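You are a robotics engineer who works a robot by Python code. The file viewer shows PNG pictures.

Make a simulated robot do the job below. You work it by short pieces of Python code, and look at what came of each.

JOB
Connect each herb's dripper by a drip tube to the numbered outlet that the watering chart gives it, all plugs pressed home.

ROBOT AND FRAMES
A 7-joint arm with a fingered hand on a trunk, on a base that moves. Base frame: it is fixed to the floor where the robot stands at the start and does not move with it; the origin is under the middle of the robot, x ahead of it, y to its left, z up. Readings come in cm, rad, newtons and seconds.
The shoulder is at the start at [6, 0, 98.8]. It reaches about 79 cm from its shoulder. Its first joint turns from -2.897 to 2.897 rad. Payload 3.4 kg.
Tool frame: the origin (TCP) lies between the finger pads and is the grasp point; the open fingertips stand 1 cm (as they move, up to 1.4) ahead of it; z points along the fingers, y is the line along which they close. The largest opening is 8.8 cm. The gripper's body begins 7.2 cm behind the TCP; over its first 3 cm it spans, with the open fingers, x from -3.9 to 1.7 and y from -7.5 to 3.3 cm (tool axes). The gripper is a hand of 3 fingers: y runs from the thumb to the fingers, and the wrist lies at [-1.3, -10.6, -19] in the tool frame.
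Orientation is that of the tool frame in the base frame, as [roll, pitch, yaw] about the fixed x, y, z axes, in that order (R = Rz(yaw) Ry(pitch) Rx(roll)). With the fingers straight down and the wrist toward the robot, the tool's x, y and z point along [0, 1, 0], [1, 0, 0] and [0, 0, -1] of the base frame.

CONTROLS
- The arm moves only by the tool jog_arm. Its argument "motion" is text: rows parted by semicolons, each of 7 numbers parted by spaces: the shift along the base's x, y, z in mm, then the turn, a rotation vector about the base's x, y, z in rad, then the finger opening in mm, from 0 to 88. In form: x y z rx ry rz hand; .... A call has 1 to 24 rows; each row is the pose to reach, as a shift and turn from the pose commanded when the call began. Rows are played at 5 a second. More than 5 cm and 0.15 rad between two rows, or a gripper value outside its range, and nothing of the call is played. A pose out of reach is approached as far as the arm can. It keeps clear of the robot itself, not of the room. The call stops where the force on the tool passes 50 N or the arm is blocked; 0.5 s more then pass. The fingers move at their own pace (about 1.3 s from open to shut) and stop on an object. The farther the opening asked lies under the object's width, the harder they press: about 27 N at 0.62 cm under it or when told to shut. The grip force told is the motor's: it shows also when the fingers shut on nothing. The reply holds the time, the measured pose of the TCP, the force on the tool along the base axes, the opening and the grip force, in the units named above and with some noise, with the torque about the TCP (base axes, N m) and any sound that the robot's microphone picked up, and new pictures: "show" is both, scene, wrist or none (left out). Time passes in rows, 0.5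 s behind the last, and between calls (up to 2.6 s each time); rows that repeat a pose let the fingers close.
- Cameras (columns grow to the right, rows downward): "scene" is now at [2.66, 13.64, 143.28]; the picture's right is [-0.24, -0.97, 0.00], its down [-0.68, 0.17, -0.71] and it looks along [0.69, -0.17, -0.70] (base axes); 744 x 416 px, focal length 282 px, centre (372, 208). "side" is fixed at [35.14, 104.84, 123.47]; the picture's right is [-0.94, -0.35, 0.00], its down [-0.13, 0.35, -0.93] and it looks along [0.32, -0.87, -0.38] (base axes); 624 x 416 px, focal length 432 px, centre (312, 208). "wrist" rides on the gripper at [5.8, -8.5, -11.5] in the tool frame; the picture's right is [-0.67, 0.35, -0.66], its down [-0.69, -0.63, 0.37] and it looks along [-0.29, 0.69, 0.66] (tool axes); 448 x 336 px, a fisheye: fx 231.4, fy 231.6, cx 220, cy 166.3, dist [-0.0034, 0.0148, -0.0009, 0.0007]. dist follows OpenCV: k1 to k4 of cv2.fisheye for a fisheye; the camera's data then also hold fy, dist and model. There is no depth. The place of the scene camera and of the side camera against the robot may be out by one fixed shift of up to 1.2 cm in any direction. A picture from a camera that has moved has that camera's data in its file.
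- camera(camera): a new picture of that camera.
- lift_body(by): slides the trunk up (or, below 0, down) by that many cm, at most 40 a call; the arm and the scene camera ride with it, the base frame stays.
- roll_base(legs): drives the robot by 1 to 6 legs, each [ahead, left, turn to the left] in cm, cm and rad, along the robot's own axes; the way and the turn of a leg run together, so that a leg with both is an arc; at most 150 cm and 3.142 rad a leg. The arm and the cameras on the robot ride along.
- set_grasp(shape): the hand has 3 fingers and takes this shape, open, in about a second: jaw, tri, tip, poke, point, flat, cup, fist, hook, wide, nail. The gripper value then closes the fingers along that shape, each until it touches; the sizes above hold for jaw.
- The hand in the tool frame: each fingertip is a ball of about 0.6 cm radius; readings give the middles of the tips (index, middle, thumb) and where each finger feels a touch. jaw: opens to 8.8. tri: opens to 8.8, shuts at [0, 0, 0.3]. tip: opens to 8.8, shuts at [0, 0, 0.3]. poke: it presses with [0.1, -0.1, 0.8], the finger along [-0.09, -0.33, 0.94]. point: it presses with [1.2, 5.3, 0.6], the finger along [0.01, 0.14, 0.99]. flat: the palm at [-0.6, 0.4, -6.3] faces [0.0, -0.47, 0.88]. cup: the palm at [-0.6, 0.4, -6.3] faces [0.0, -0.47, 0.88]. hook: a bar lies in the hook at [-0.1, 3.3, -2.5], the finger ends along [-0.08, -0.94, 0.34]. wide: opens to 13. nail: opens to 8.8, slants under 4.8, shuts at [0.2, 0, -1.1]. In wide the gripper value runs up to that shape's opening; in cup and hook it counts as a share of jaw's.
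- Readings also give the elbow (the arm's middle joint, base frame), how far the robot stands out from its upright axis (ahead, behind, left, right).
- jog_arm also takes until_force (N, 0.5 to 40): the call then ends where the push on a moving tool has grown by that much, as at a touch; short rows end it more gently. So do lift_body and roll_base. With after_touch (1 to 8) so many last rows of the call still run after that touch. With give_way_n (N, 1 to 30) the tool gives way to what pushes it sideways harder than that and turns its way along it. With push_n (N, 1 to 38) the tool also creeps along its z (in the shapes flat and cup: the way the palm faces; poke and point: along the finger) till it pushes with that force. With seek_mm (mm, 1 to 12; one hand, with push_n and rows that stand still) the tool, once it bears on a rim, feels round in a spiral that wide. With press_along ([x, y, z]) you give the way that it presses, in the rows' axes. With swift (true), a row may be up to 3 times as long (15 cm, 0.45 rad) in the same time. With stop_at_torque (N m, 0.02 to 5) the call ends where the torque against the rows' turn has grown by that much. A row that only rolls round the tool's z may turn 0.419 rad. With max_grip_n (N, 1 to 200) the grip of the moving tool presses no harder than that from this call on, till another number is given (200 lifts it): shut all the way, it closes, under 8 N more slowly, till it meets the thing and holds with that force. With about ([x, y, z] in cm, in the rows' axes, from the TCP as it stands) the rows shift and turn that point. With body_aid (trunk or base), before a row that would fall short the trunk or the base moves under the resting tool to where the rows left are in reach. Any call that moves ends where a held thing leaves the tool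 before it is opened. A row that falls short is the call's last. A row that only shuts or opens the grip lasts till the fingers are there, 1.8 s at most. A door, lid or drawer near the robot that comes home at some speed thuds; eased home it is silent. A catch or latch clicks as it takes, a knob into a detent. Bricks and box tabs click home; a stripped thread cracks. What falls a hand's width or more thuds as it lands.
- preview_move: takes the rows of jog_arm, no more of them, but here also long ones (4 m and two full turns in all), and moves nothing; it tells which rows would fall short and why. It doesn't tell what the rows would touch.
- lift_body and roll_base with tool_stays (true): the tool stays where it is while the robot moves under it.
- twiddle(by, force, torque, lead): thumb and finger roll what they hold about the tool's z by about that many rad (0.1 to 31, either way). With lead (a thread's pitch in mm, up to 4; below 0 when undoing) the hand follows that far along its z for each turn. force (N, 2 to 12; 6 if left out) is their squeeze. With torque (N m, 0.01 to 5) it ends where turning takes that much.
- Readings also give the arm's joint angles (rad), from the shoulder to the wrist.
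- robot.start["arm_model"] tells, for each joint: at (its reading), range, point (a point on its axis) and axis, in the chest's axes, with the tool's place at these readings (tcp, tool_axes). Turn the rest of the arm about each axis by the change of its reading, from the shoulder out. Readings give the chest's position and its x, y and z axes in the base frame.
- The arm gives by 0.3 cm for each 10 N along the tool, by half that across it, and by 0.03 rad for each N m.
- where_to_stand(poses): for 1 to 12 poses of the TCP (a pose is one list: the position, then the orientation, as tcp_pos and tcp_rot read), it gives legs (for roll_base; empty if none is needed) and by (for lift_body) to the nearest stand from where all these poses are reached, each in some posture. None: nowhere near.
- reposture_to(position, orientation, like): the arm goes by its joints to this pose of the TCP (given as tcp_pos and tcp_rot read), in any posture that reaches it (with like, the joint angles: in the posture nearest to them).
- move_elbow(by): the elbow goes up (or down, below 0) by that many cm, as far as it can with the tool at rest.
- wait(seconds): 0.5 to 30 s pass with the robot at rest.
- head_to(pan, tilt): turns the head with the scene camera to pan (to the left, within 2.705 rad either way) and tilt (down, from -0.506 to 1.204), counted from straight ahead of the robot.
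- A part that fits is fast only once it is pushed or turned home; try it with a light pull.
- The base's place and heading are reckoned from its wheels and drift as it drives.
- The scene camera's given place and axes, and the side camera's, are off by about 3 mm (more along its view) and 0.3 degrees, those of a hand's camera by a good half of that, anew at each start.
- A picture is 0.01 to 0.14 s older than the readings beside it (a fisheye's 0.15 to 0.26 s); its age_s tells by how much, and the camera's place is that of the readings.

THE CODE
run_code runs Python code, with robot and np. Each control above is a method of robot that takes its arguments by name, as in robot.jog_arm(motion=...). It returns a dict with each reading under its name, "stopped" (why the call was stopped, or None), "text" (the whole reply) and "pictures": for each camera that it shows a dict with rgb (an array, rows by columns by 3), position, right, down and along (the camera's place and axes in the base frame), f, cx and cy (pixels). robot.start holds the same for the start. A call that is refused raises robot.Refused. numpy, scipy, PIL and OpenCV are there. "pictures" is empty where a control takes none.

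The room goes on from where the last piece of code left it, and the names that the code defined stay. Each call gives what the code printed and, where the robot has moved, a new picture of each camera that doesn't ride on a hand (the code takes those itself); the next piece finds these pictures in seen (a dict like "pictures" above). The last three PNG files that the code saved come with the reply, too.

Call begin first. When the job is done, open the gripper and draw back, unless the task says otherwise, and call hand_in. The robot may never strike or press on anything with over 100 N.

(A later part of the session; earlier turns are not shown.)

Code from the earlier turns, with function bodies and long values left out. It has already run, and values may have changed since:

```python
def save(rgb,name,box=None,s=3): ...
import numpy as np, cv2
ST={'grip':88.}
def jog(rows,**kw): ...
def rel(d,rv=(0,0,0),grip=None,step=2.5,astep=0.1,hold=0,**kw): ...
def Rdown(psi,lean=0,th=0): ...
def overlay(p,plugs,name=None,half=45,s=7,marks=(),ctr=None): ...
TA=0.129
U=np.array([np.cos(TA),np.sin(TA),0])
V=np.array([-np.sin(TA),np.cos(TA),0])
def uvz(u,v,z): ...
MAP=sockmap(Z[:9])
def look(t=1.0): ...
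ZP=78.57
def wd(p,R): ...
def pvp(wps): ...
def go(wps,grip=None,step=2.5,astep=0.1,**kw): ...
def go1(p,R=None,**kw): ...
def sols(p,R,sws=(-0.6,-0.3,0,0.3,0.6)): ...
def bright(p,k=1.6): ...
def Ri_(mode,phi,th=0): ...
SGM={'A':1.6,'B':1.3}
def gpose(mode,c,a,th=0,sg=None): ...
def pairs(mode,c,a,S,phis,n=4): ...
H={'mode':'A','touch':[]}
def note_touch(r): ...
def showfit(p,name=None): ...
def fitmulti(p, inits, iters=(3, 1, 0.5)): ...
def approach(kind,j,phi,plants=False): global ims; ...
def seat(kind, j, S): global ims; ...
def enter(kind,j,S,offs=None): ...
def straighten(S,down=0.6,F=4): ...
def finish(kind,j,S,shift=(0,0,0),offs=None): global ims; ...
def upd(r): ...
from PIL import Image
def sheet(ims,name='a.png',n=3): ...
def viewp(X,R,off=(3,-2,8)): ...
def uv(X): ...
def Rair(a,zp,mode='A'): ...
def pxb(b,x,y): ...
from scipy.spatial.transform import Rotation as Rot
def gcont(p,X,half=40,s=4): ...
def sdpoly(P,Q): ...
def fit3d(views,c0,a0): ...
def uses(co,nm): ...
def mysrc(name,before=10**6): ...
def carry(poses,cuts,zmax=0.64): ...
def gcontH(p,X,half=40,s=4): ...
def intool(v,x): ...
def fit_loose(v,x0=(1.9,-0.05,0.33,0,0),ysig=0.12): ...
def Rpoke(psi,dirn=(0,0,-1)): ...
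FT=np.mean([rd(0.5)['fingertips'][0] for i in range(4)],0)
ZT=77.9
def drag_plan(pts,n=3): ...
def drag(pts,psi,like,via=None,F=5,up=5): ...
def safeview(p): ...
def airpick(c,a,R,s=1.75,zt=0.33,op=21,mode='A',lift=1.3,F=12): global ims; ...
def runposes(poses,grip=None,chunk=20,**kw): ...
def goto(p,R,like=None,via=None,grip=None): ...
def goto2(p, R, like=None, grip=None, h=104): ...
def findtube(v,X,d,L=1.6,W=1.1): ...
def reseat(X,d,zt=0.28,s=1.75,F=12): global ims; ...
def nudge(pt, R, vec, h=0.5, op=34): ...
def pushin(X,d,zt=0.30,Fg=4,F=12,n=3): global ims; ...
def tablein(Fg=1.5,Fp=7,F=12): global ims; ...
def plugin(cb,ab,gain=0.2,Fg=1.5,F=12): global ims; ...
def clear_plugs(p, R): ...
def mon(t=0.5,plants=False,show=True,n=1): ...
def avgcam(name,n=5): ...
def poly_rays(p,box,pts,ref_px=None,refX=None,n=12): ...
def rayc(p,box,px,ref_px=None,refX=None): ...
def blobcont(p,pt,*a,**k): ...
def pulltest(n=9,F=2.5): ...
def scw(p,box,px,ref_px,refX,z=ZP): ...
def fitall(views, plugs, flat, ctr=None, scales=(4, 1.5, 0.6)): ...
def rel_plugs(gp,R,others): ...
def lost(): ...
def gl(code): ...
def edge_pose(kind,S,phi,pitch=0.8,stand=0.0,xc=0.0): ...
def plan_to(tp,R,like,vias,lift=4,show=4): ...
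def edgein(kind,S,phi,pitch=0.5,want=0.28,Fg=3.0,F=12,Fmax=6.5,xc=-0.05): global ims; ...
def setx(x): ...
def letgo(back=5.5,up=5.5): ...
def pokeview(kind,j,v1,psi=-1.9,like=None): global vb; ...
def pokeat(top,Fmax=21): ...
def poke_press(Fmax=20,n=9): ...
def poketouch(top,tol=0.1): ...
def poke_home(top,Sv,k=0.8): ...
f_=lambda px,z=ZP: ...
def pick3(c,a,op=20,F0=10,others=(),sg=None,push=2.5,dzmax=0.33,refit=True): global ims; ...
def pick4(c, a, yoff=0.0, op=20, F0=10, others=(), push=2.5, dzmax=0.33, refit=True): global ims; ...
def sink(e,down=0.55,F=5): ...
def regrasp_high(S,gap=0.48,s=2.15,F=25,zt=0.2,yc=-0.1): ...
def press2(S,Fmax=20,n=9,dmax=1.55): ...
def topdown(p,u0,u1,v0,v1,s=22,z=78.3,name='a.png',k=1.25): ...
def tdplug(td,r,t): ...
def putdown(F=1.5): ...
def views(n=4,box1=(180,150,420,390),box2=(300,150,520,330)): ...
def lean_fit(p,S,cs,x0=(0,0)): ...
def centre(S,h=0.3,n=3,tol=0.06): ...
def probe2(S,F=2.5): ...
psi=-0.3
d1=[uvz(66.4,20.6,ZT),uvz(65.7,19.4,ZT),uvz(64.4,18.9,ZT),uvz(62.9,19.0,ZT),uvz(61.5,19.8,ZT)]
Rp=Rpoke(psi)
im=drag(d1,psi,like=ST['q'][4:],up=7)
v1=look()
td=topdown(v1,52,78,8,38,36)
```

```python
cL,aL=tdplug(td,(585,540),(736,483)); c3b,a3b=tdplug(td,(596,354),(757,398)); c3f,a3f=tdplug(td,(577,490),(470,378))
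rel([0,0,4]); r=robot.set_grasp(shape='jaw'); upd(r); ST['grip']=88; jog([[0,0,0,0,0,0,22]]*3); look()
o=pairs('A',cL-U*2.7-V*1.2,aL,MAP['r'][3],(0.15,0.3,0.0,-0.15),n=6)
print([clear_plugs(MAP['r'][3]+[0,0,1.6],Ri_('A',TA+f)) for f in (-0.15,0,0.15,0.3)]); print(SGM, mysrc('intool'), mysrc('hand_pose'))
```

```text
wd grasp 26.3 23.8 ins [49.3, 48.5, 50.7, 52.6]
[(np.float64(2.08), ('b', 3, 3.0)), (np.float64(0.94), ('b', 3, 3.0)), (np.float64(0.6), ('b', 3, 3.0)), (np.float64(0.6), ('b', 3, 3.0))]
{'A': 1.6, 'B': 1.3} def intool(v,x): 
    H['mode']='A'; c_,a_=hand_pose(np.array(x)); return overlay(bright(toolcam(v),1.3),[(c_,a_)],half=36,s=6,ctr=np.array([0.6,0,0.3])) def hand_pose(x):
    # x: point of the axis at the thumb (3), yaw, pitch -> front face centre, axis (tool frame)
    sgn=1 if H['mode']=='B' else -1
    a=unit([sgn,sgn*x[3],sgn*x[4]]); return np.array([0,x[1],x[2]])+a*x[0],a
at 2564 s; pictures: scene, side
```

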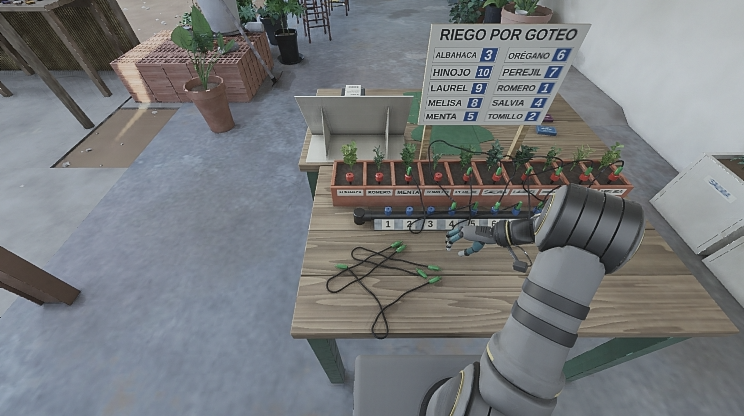

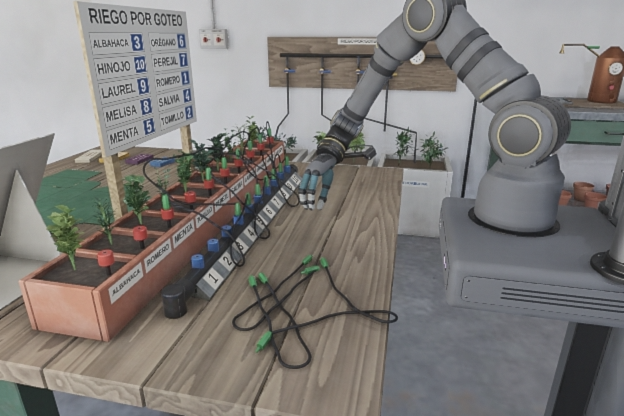

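```python
gp,R=gpose('A',cL,aL); print([(s[0],s[1]) for s in sols(gp+[0,0,5],R,(-0.35,0))])
v=goto(gp+aL*2+[0,0,4.5],R,like=[-1.0,-0.4,0.5],grip=22,via=uvz(67,17,88)); print(ST['q'])
(cL,aL),(c3b,a3b),(c3f,a3f)=fitmulti(v,[(cL,aL),(c3b,a3b),(c3f,a3f)],iters=(5,3,1,0.5))
gp,R=gpose('A',cL,aL,sg=0.95)
for nm,X in (('3f rear',c3f-a3f*2.96),('3f front',c3f),('3b rear',c3b-a3b*2.96),('3b front',c3b)): print(nm,R.T@(X-gp))
sheet([overlay(bright(v,1.3),[(cL,aL),(c3b,a3b),(c3f,a3f)],half=90,s=4,marks=[gp+R@np.array([0.5,1.6,0.9]),gp+R@np.array([-0.9,1.6,0.9]),gp+R@np.array([0,-1.7,0.9])])],n=1); save(bright(v,1.3)['rgb'],'b.png',None,2)
```

```text
[(array([-0.44,  0.54, -0.71,  2.43,  2.07,  0.7 , -2.44]), -0.35), (array([-0.44,  0.54, -0.71,  2.43, -1.07, -0.7 ,  0.71]), -0.35), (array([ 0.28,  0.41,  0.  ,  2.43,  2.13,  0.44, -2.71]), 0), (array([ 0.28,  0.41,  0.  ,  2.43, -1.02, -0.44,  0.43]), 0)]
goto q [ 0.34  0.45  0.    2.38 -1.11 -0.45  0.47] 0 0.19
travel rows 10 clear 6.5 end [61.48 26.03 83.37]
[ 0.32  0.46 -0.02  2.37 -1.1  -0.46  0.46]
multi [([61.09, 26.38], -1.03), ([64.15, 26.25], -1.72), ([62.86, 32.0], 0.87)] 0.16
3f rear [1.99 1.54 0.3 ]
3f front [2.93 4.34 0.3 ]
3b rear [-0.38  4.38  0.3 ]
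3b front [-2.65  2.48  0.3 ]
at 2569 s; pictures: scene, side, a.png, b.png
```

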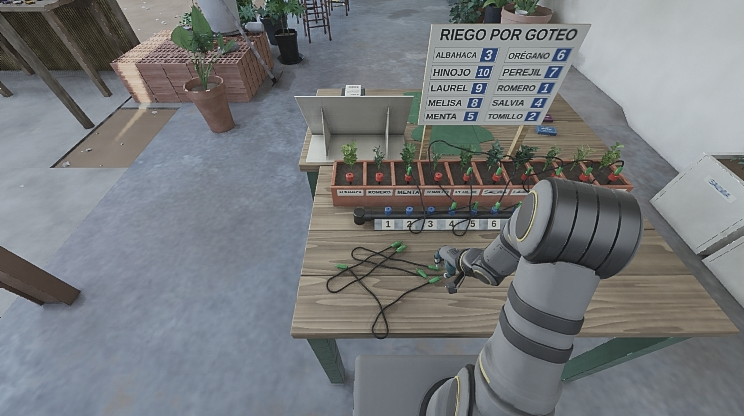

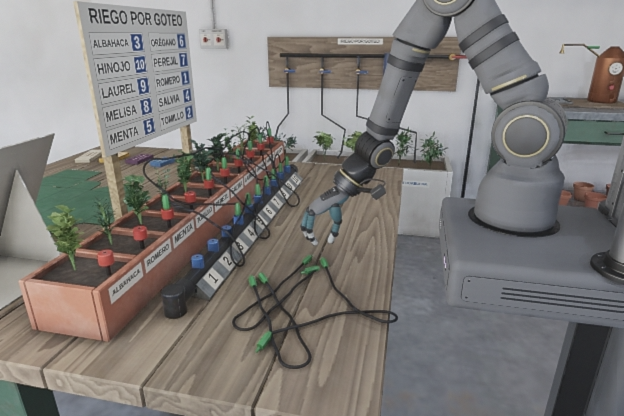

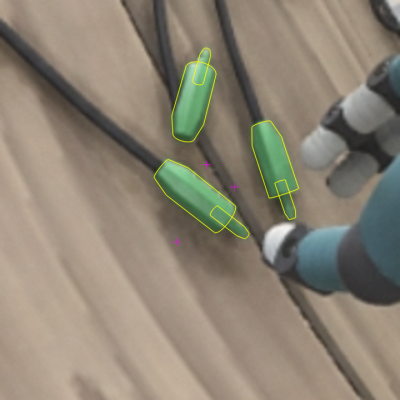

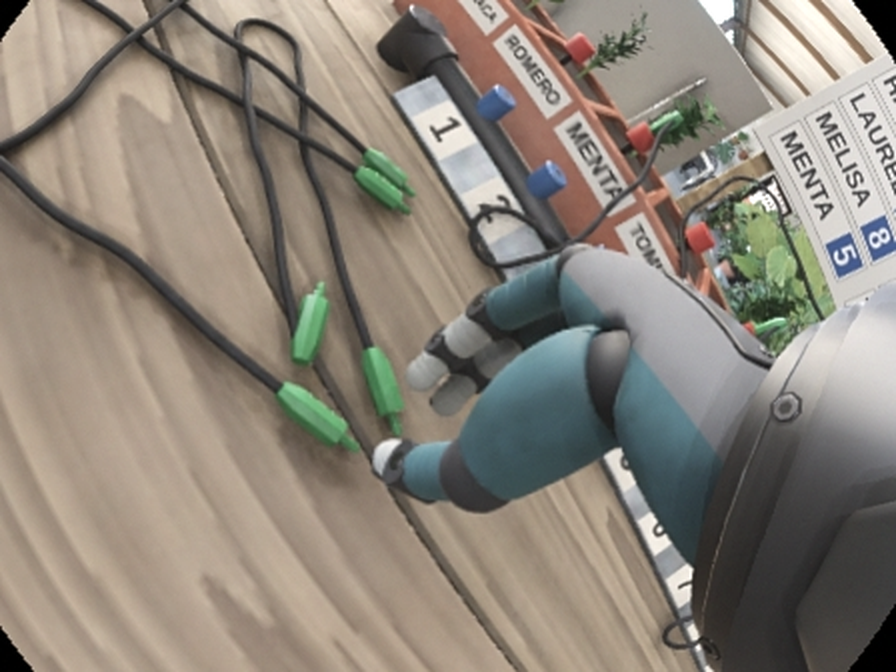

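```python
op=20; gp,R=gpose('A',cL,aL,sg=0.95); yo=-0.2
go1(gp+R[:,1]*yo+[0,0,1.3],R,grip=op,step=1.5); p=look(); d=gp+R[:,1]*yo-ST['p']; rv=Rot.from_matrix(R@ST['R'].T).as_rotvec()
r=jog([[d[0]*10,d[1]*10,-2,*rv,op]]*2+[[d[0]*10,d[1]*10,-2-0.8*(i+1),*rv,op] for i in range(21)],until_force=2.5); t1=r.get('touch')
p=look(0.5); dz=ST['p'][2]-gp[2]; print('dz',dz,t1,ST['r'].get('touch'),ST['r']['mean force']); ims=[overlay(bright(p,1.4),[(cL,aL)],half=45,s=5,ctr=p['tp']+p['tR']@[0.6,0,0.3])]
if dz<0.35:
    rel([0,0,0.12]); rel(-R[:,1]*3.0,step=0.5,until_force=4); p=look(0.6); print(ST['r']['mean force'],ST['r'].get('touch'))
    c0=p['tp']+p['tR']@np.array([-0.95,0.4,0.4]); c0[2]=ZP
    (c1,a1),=fitmulti(p,[(c0,aL)],iters=(5,3,1,0.5)); print('in tool',p['tR'].T@(c1-p['tp']),p['tR'].T@a1)
    ims.append(overlay(bright(p,1.4),[(c1,a1)],half=45,s=5,ctr=p['tp']+p['tR']@[0.6,0,0.3]))
sheet(ims,n=2)
```

```text
dz 0.25064294774514906 [[0.76, 1.71, 1.01], None, None] [[0.92, 1.74, 1.05], None, None] [0.08, -0.5, 0.88]
[0.07, -0.05, -0.08] None
multi [([58.41, 24.74], -1.25)] 0.24
in tool [-0.89  0.05  0.47] [-0.98 -0.22  0.  ]
at 2579 s; pictures: scene, side, a.png
```

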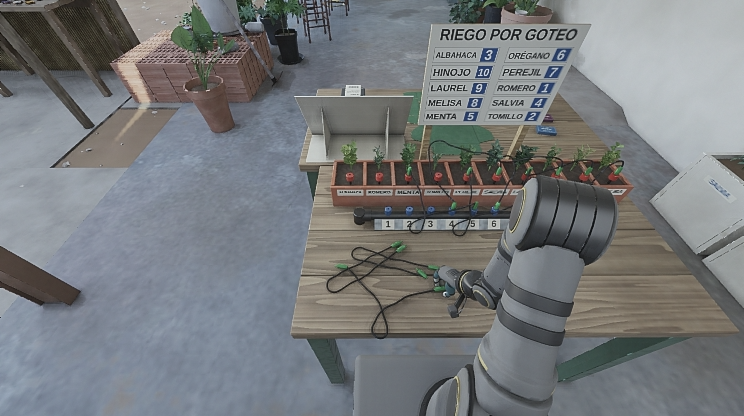

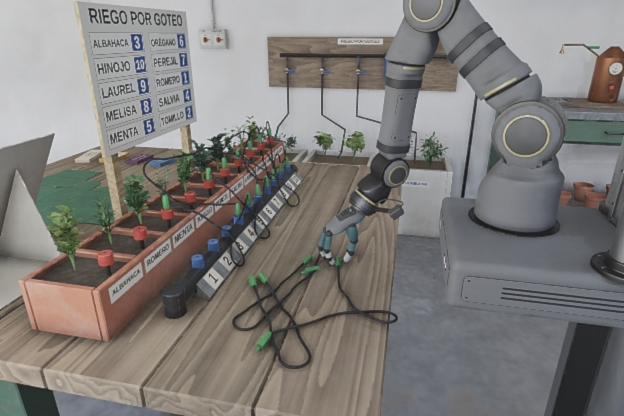

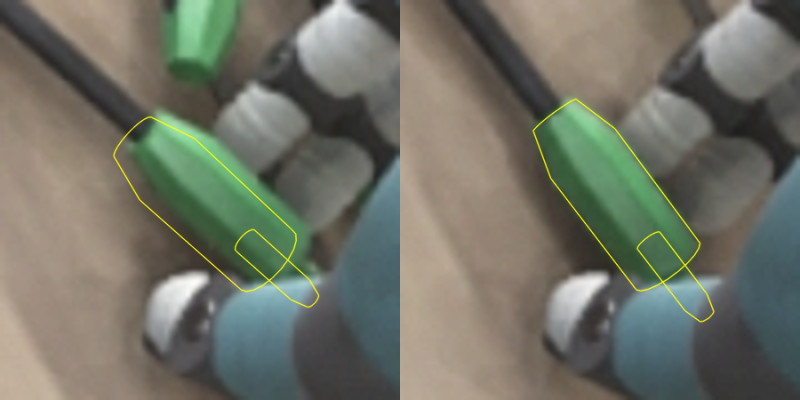

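```python
gp,R=gpose('A',c1,a1); tp=gp-R[:,1]*0.3; tp[2]=ST['p'][2]; print(wd(tp,R))
go1(tp,R,step=0.3,astep=0.04,grip=20); p=look(0.6)
(c1,a1),=fitmulti(p,[(c1,a1)],iters=(3,1,0.5)); c_t=p['tR'].T@(c1-p['tp']); print('in tool',c_t,p['tR'].T@a1,ST['q'])
ims=[overlay(bright(p,1.4),[(c1,a1)],half=45,s=5,ctr=p['tp']+p['tR']@[0.6,0,0.3])]
if abs(c_t[0]+1.65)>0.2: rel(R[:,0]*(c_t[0]+1.65)); p=look(0.5); c_t[0]=-1.65
r=jog([[0,0,0,0,0,0,20]]*4,push_n=2.5); look(0.5); print(ST['p'][2]-gp[2],r.get('touch'),ST['r'].get('touch'))
r=jog([[0,0,0,0,0,0,20]]*2+[[0,0,0,0,0,0,0]]*4,max_grip_n=10,push_n=2.5); print('shut',r['width'],r['grip_force'],r.get('touch'),r['stopped'])
H.update(mode='A',touch=[],x=np.array([abs(c_t[0]),-0.12,0.4,0.04,0.0]),snap=False)
if r['width']<1.3:
    r=rel([0,0,1.4],step=0.6); note_touch(r); mon(0.5); lost(); mon(0.5,n=2)
sheet(ims+[showfit(ST['w'])],n=2)
```

```text
24.861084834202728
multi [([58.45, 24.8], -1.27)] 0.23
in tool [-1.55  0.35  0.51] [-1.   -0.02 -0.01] [ 0.21  0.59 -0.1   2.49 -0.61 -0.62  0.14]
-0.030758955175528513 [[0.85, 1.74, 1.05], [-0.76, 1.43, 1.01], [0.25, -1.92, 1.04]] [[0.96, 1.67, 1.01], None, [0.29, -1.88, 1.05]]
shut 0.9 9.3 [[0.49, 0.7, 0.24], [-0.89, 0.63, 0.13], [-0.06, -0.6, 0.41]] None
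t 2587 w 0.90 g 9.8 x [1.62 0.04 0.38 0.05 0.04 0.26] tip [-2.69 -0.1   0.28] (0.22, 58, np.float64(0.03), np.float64(0.05)) 
t 2588 w 0.90 g 10.1 x [1.62 0.04 0.37 0.06 0.05 0.31] tip [-2.69 -0.12  0.24] (0.21, 58, np.float64(0.03), np.float64(0.07))
at 2588 s; pictures: scene, side, a.png
```

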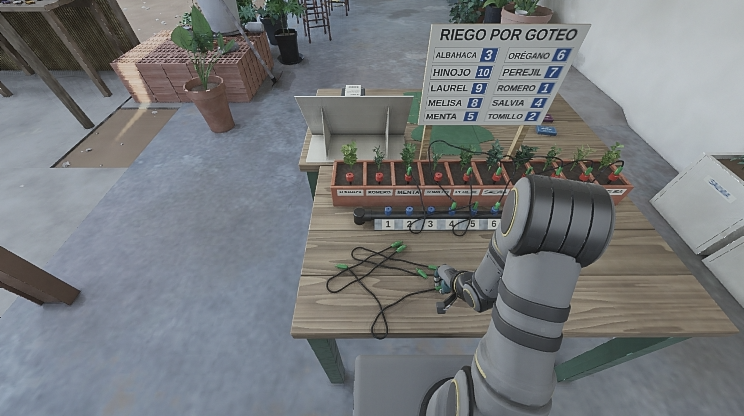

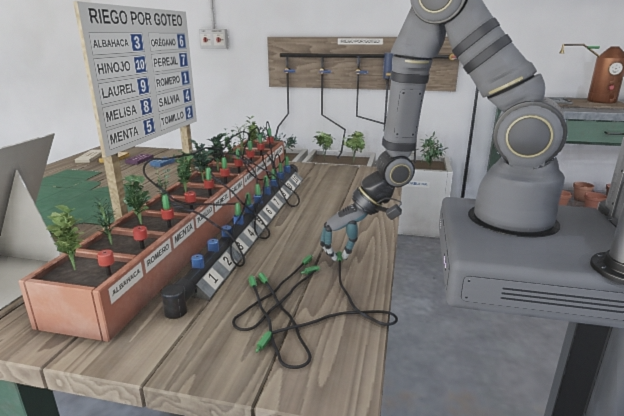

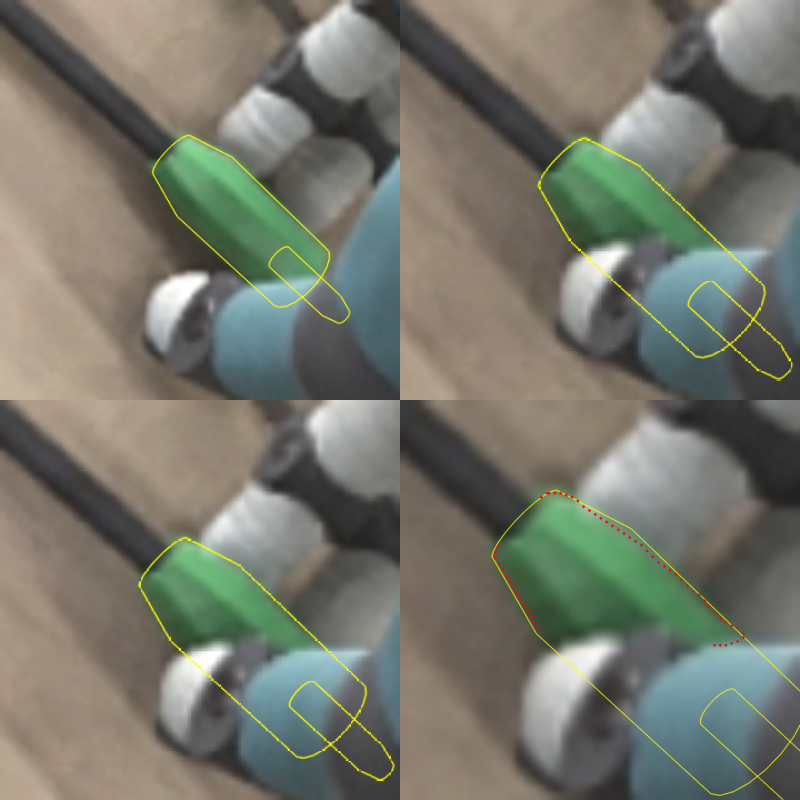

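```python
wps=[(uvz(62.5,17,84),Rdown(-1.27,0.0)),(uvz(65,13,93),Rdown(-1.3,-0.0))]
print([round(wd(*w),1) for w in wps],pvp(wps)); go(wps,step=1.5,astep=0.07); mon(0.6); lost(); print(ST['q']); views(box1=(200,150,440,390),box2=(310,190,530,370))
```

```text
[25.4, 28.5] every row is in reach
t 2591 w 0.82 g 10.1 x [1.64 0.03 0.44 0.04 0.08 0.23] tip [-2.71 -0.09  0.22] (0.12, 56, np.float64(0.03), np.float64(0.05)) 
[ 0.46  0.13  0.03  2.35 -1.84 -0.35  1.37]
at 2591 s; pictures: scene, side, a.png, b.png, c.png
```

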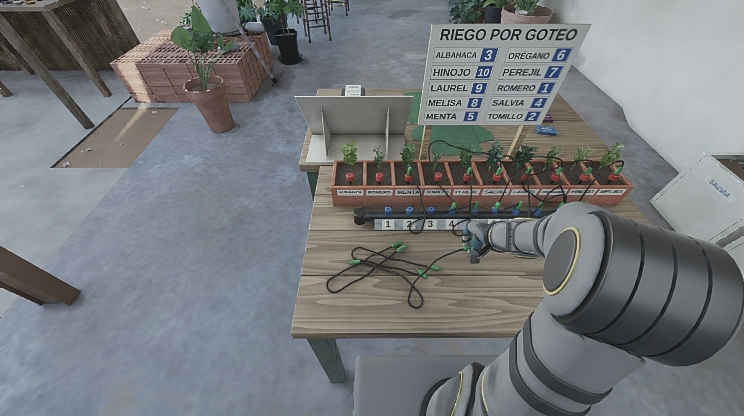

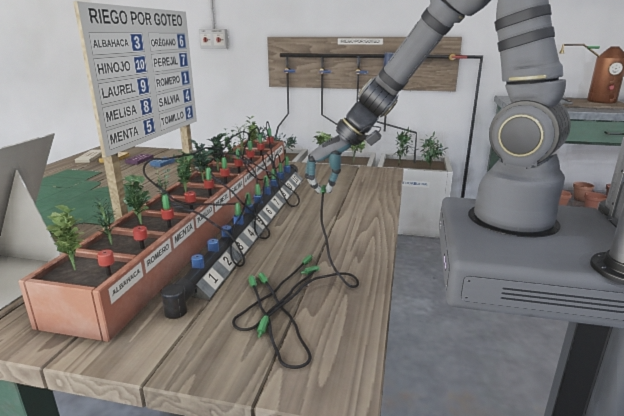

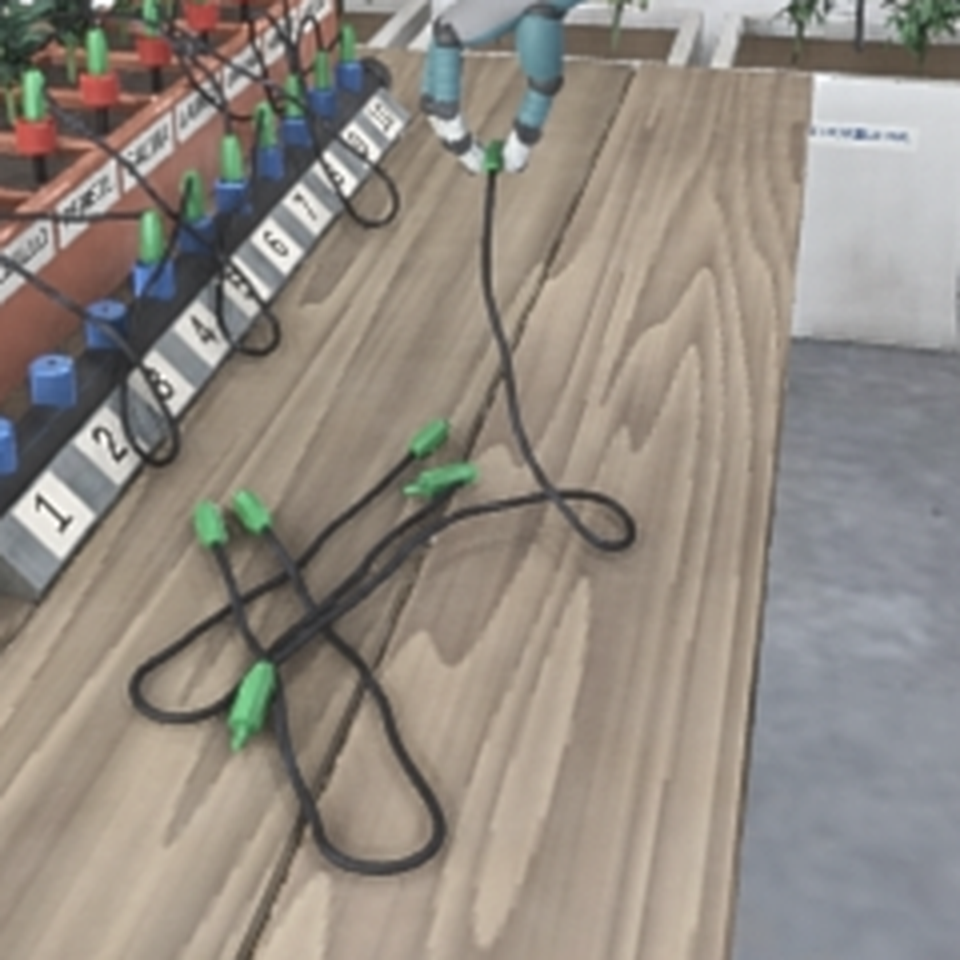

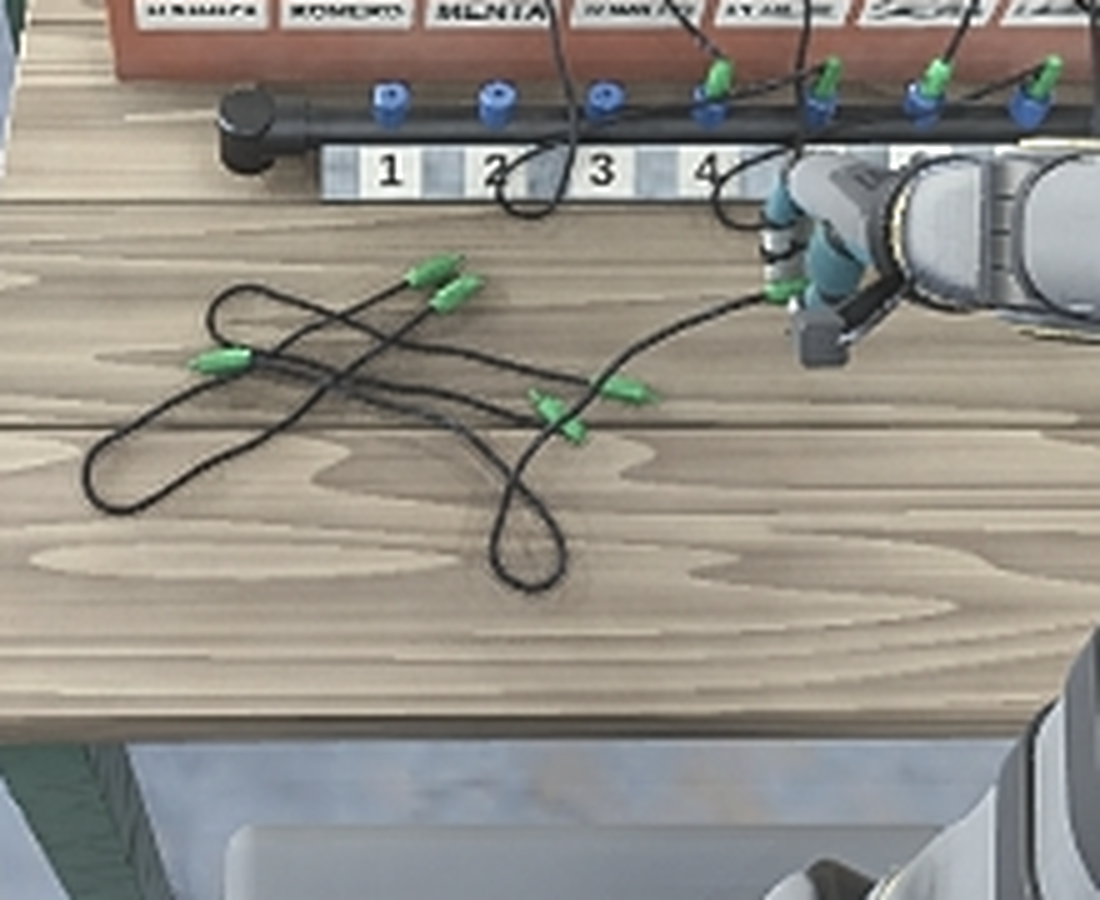

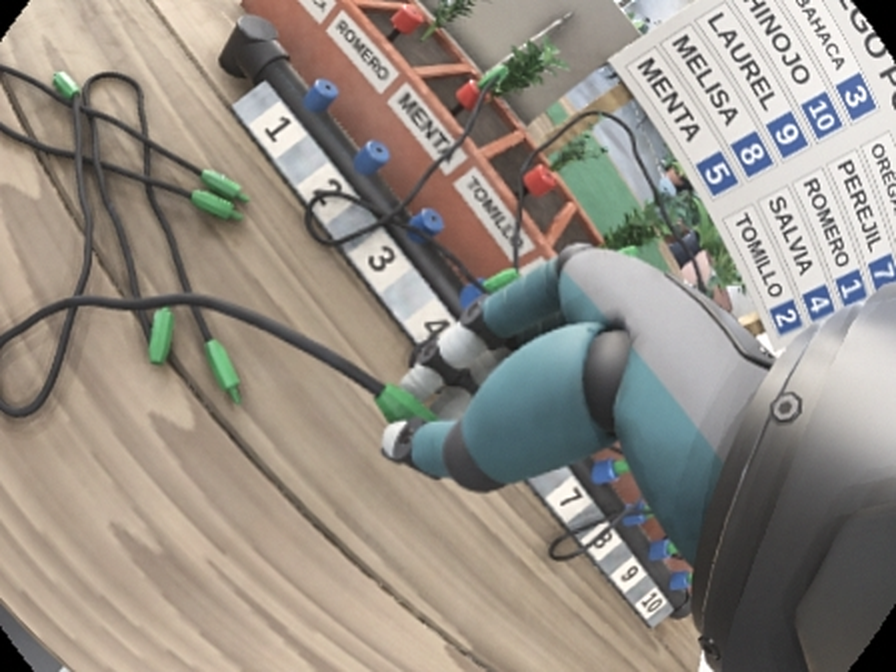

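```python
print(ST['q'],ST['r'].get('trunk travel left (down, up)'))
for pos,psi,lean,th in [((66,18,102),-1.3,0.3,0),((66,24,110),-1.3,0.5,0),((66,24,116),-1.3,0.7,0),((62,20,117),-1.3,0.7,0),((62,6,116),-1.3,0.7,0),((66,24,110),-1.3,0.0,0),((66,24,116),-1.3,0.0,0),((62,20,117),-1.3,0,0),((66,24,116),-1.3,0,0.6),((66,24,116),-1.3,0,-0.6),((62,20,117),-1.3,0,-0.6)]:
    R=Rdown(psi,lean,th); print(pos,lean,th,round(wd(uvz(*pos),R),1),np.round(uv(-R[:,0]),2),[s[0] for s in sols(uvz(*pos),R,(0,))])
```

```text
[ 0.46  0.13  0.03  2.35 -1.84 -0.35  1.37] [-56.4, 2.6]
(66, 18, 102) 0.3 0 36.1 [ 0.15 -0.99 -0.  ] [array([ 0.19,  0.03,  0.  ,  2.03,  0.17,  0.76, -0.44])]
(66, 24, 110) 0.5 0 43.2 [ 0.15 -0.99 -0.  ] [array([-0.01,  0.09, -0.  ,  1.69,  0.02,  1.22, -0.15])]
(66, 24, 116) 0.7 0 49.9 [ 0.15 -0.99 -0.  ] [array([-0.03,  0.26,  0.  ,  1.29, -0.01,  1.65, -0.13])]
(62, 20, 117) 0.7 0 47.4 [ 0.15 -0.99 -0.  ] [array([ 0.08,  0.11,  0.  ,  1.45, -0.01,  1.63, -0.23])]
(62, 6, 116) 0.7 0 49.7 [ 0.15 -0.99 -0.  ] [array([ 0.43,  0.25,  0.  ,  1.3 , -0.03,  1.63, -0.58])]
(66, 24, 110) 0.0 0 33.2 [ 0.15 -0.99 -0.  ] [array([ 0.04, -0.29,  0.  ,  2.16,  0.2 ,  0.64, -0.32])]
(66, 24, 116) 0.0 0 37.1 [ 0.15 -0.99 -0.  ] [array([ 0.04, -0.31,  0.  ,  1.99,  0.16,  0.83, -0.26])]
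(62, 20, 117) 0 0 35.5 [ 0.15 -0.99 -0.  ] [array([ 0.23, -0.44,  0.  ,  2.06,  0.28,  0.93, -0.48])]
(66, 24, 116) 0 0.6 35.5 [ 0.12 -0.82  0.56] [array([-0.37, -0.3 ,  0.  ,  2.06, -0.8 ,  0.92,  0.36]), array([-0.37, -0.3 ,  0.  ,  2.06,  2.34, -0.92, -2.78])]
(66, 24, 116) 0 -0.6 37.5 [ 0.12 -0.82 -0.56] [array([ 0.39, -0.15, -0.  ,  1.97,  0.89,  1.12, -0.66]), array([ 0.39, -0.15, -0.  ,  1.97, -2.26, -1.12,  2.48])]
(62, 20, 117) 0 -0.6 36.7 [ 0.12 -0.82 -0.56] [array([ 0.57, -0.22, -0.  ,  2.01,  0.88,  1.28, -0.75]), array([ 0.57, -0.22, -0.  ,  2.01, -2.26, -1.28,  2.39])]
at 2591 s; pictures: none, as the robot has not moved
```

```python
W=[((71,17,97),-0.45),((75,24,106),-0.85),((75,28,114),-1.15),((75,27,119),-1.3),((75,10,119),-1.3),((75,0,119),-1.3)]
for pos,lean in W:
    R=Rdown(-1.4,lean); print(pos,lean,round(wd(uvz(*pos),R),1),[(s[0],round(s[2],2)) for s in sols(uvz(*pos),R,(0,))])
wps=[(uvz(*pos),Rdown(-1.4,lean)) for pos,lean in W]; print(pvp(wps))
```

```text
(71, 17, 97) -0.45 25.3 [(array([ 0.3 ,  0.12,  0.  ,  2.49,  2.58,  0.61, -2.83]), np.float64(0.08)), (array([ 0.3 ,  0.12,  0.  ,  2.49, -0.56, -0.61,  0.31]), np.float64(0.08))]
(75, 24, 106) -0.85 24.7 [(array([ 0.03,  0.06, -0.  ,  2.51, -0.1 , -0.93,  0.05]), np.float64(0.06))]
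(75, 28, 114) -1.15 24.7 [(array([-0.11, -0.  ,  0.03,  2.51,  0.09, -1.16, -0.06]), np.float64(0.05))]
(75, 27, 119) -1.3 25.4 [(array([-0.09, -0.05,  0.  ,  2.48,  0.04, -1.24, -0.03]), np.float64(0.08))]
(75, 10, 119) -1.3 29.3 [(array([ 0.53,  0.08,  0.  ,  2.33,  2.58,  1.32, -2.75]), np.float64(0.24)), (array([ 0.53,  0.08,  0.  ,  2.33, -0.56, -1.32,  0.39]), np.float64(0.24))]
(75, 0, 119) -1.3 35.4 [(array([ 0.78,  0.28,  0.  ,  2.07,  2.37,  1.38, -2.57]), np.float64(0.43)), (array([ 0.78,  0.28,  0.  ,  2.07, -0.78, -1.38,  0.57]), np.float64(0.5))]
every row is in reach
at 2591 s; pictures: scene, side
```

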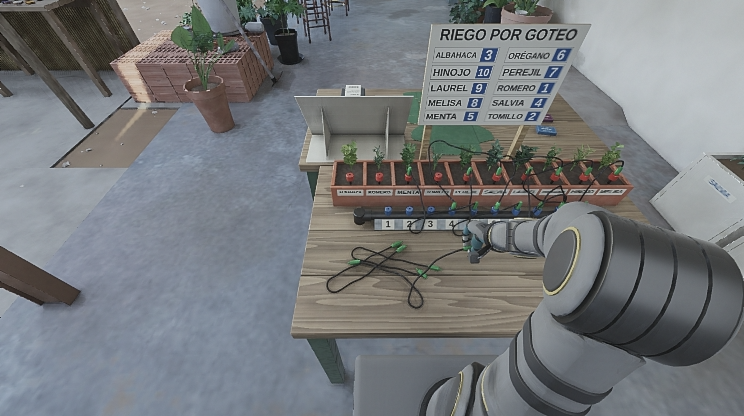

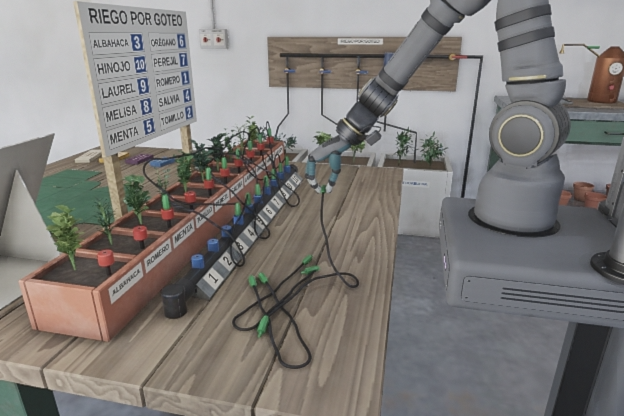

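```python
r=robot.lift_body(by=2.3); upd(r); look(0.5); print(ST['q'],uv(ST['p']))
W=[((73,17,98),-0.42),((78,24,106),-0.85)]
go([(uvz(*pos),Rdown(-1.4,lean)) for pos,lean in W],step=1.5,astep=0.06); ims=[]; mon(0.6); lost(); print(ST['q']); views(box1=(190,110,430,390),box2=(310,150,530,330))
```

```text
[ 0.45  0.13  0.01  2.35 -1.84 -0.35  1.37] [65.14 13.13 95.35]
t 2597 w 0.82 g 9.8 x [1.66 0.03 0.45 0.04 0.13 0.32] tip [-2.71 -0.08  0.1 ] (0.2, 57, np.float64(0.03), np.float64(0.05)) 
[ 0.13  0.24  0.11  2.39 -0.09 -0.98  0.02]
at 2597 s; pictures: scene, side, a.png, b.png, c.png
```

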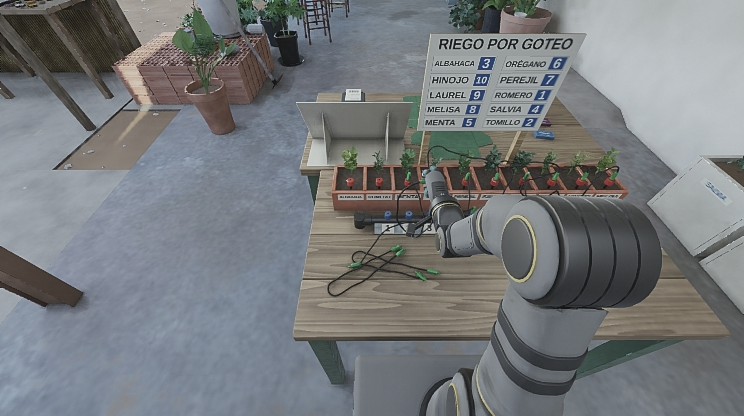

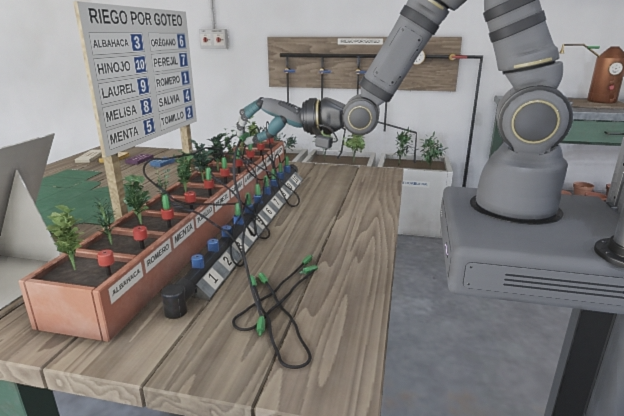

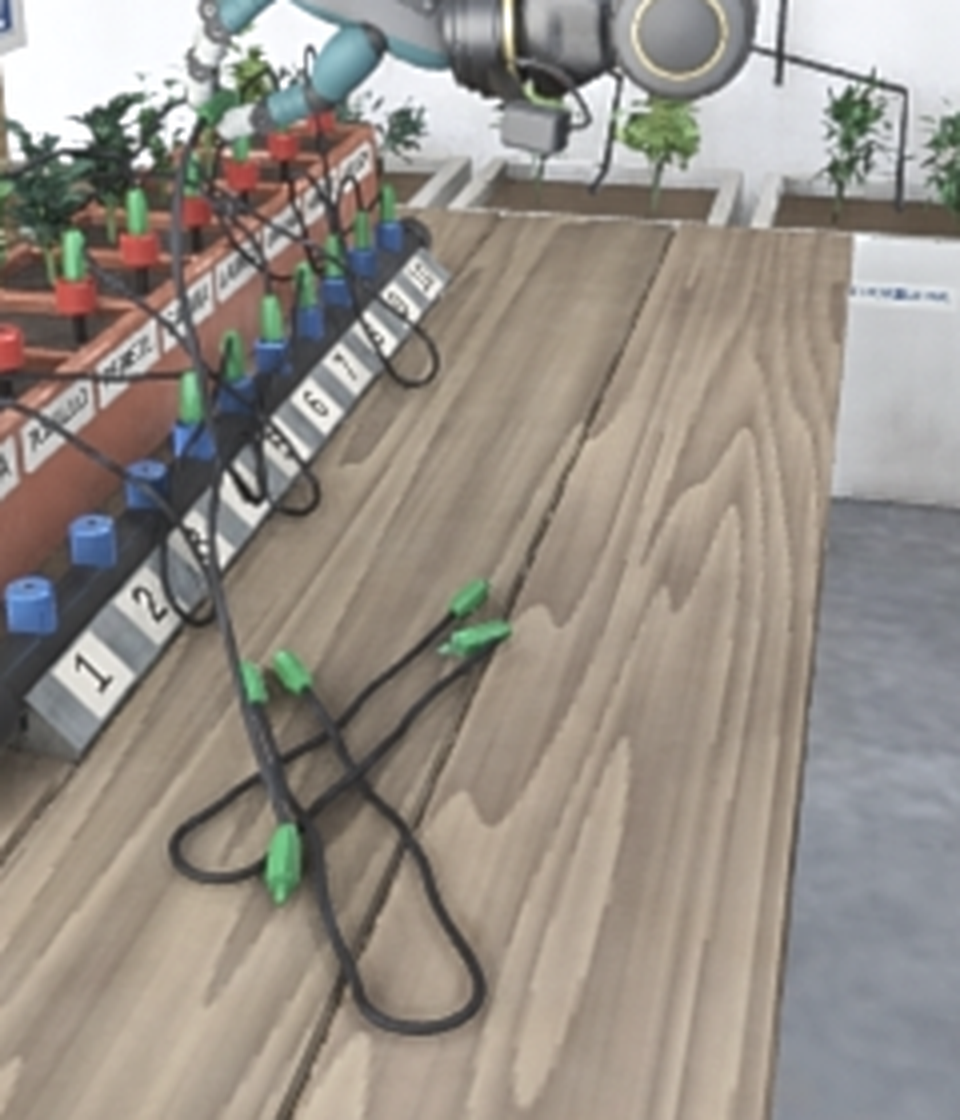

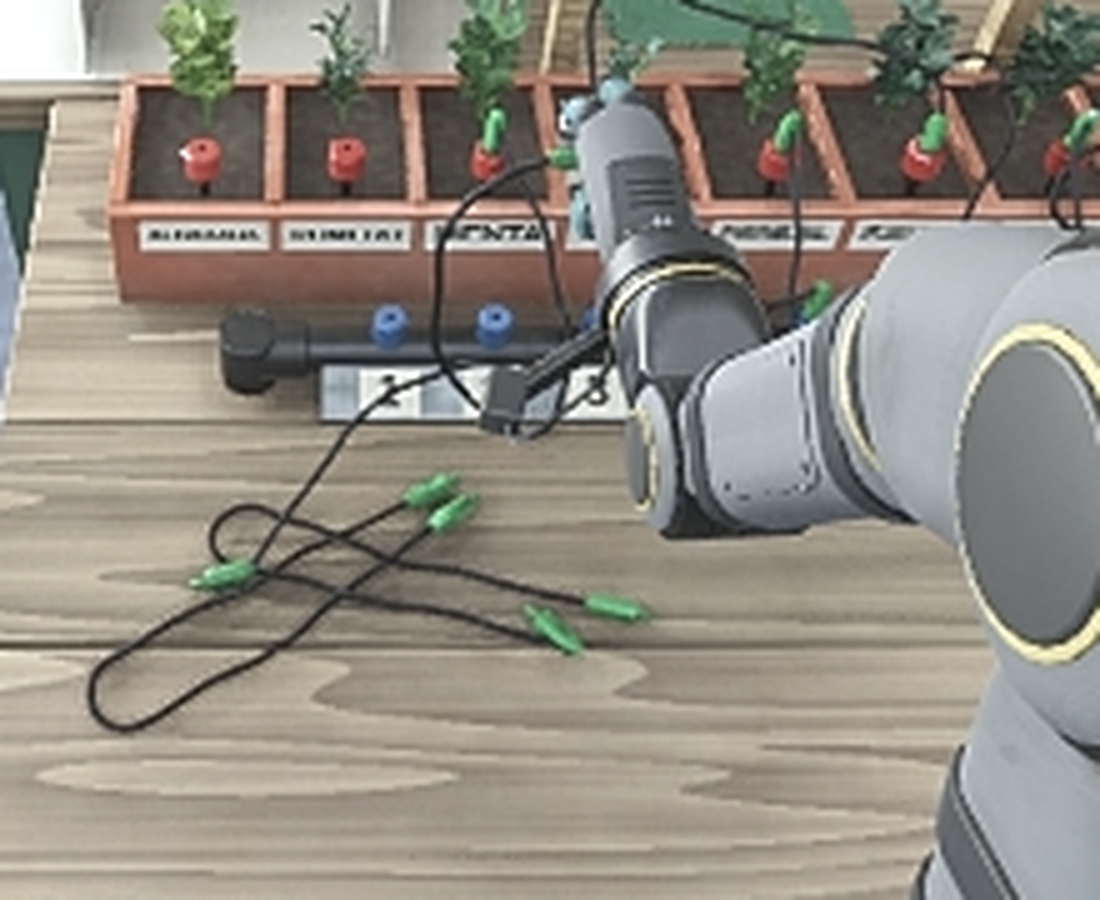

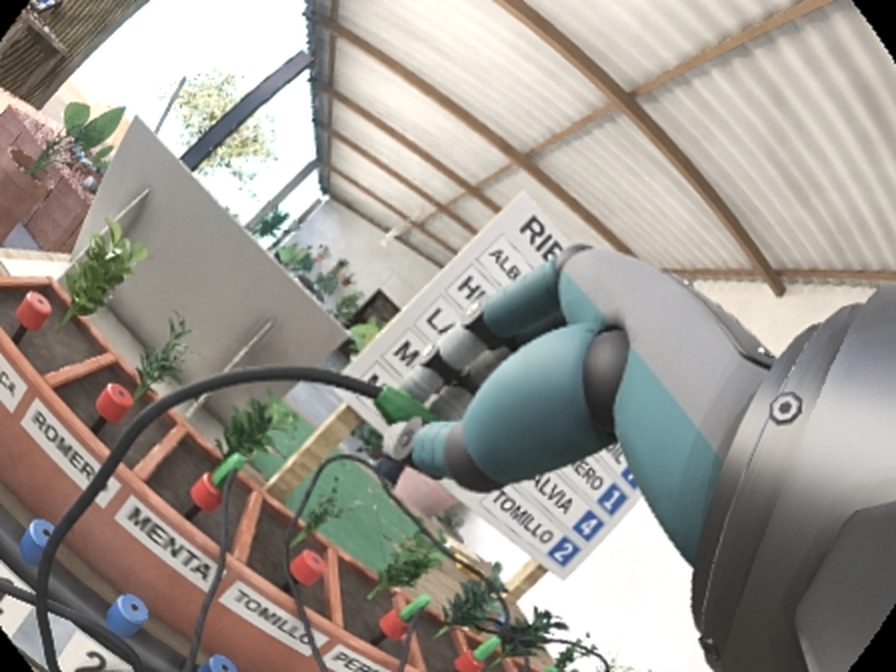

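```python
W=[((77.5,29,112),-1.1),((77.5,29,117),-1.25)]
print([round(wd(uvz(*pos),Rdown(-1.4,lean)),1) for pos,lean in W])
go([(uvz(*pos),Rdown(-1.4,lean)) for pos,lean in W],step=1.2,astep=0.06); ims=[]; mon(1.0); lost(); print(ST['q']); views(box1=(170,60,430,390),box2=(310,110,530,330))
```

```text
[27.0, 27.4]
t 2601 w 0.82 g 10.0 x [1.66 0.02 0.46 0.04 0.15 0.21] tip [-2.71 -0.08  0.06] (0.23, 59, np.float64(0.02), np.float64(0.04)) 
[ 0.03  0.15  0.19  2.4   0.1  -1.3  -0.08]
at 2602 s; pictures: scene, side, a.png, b.png, c.png
```

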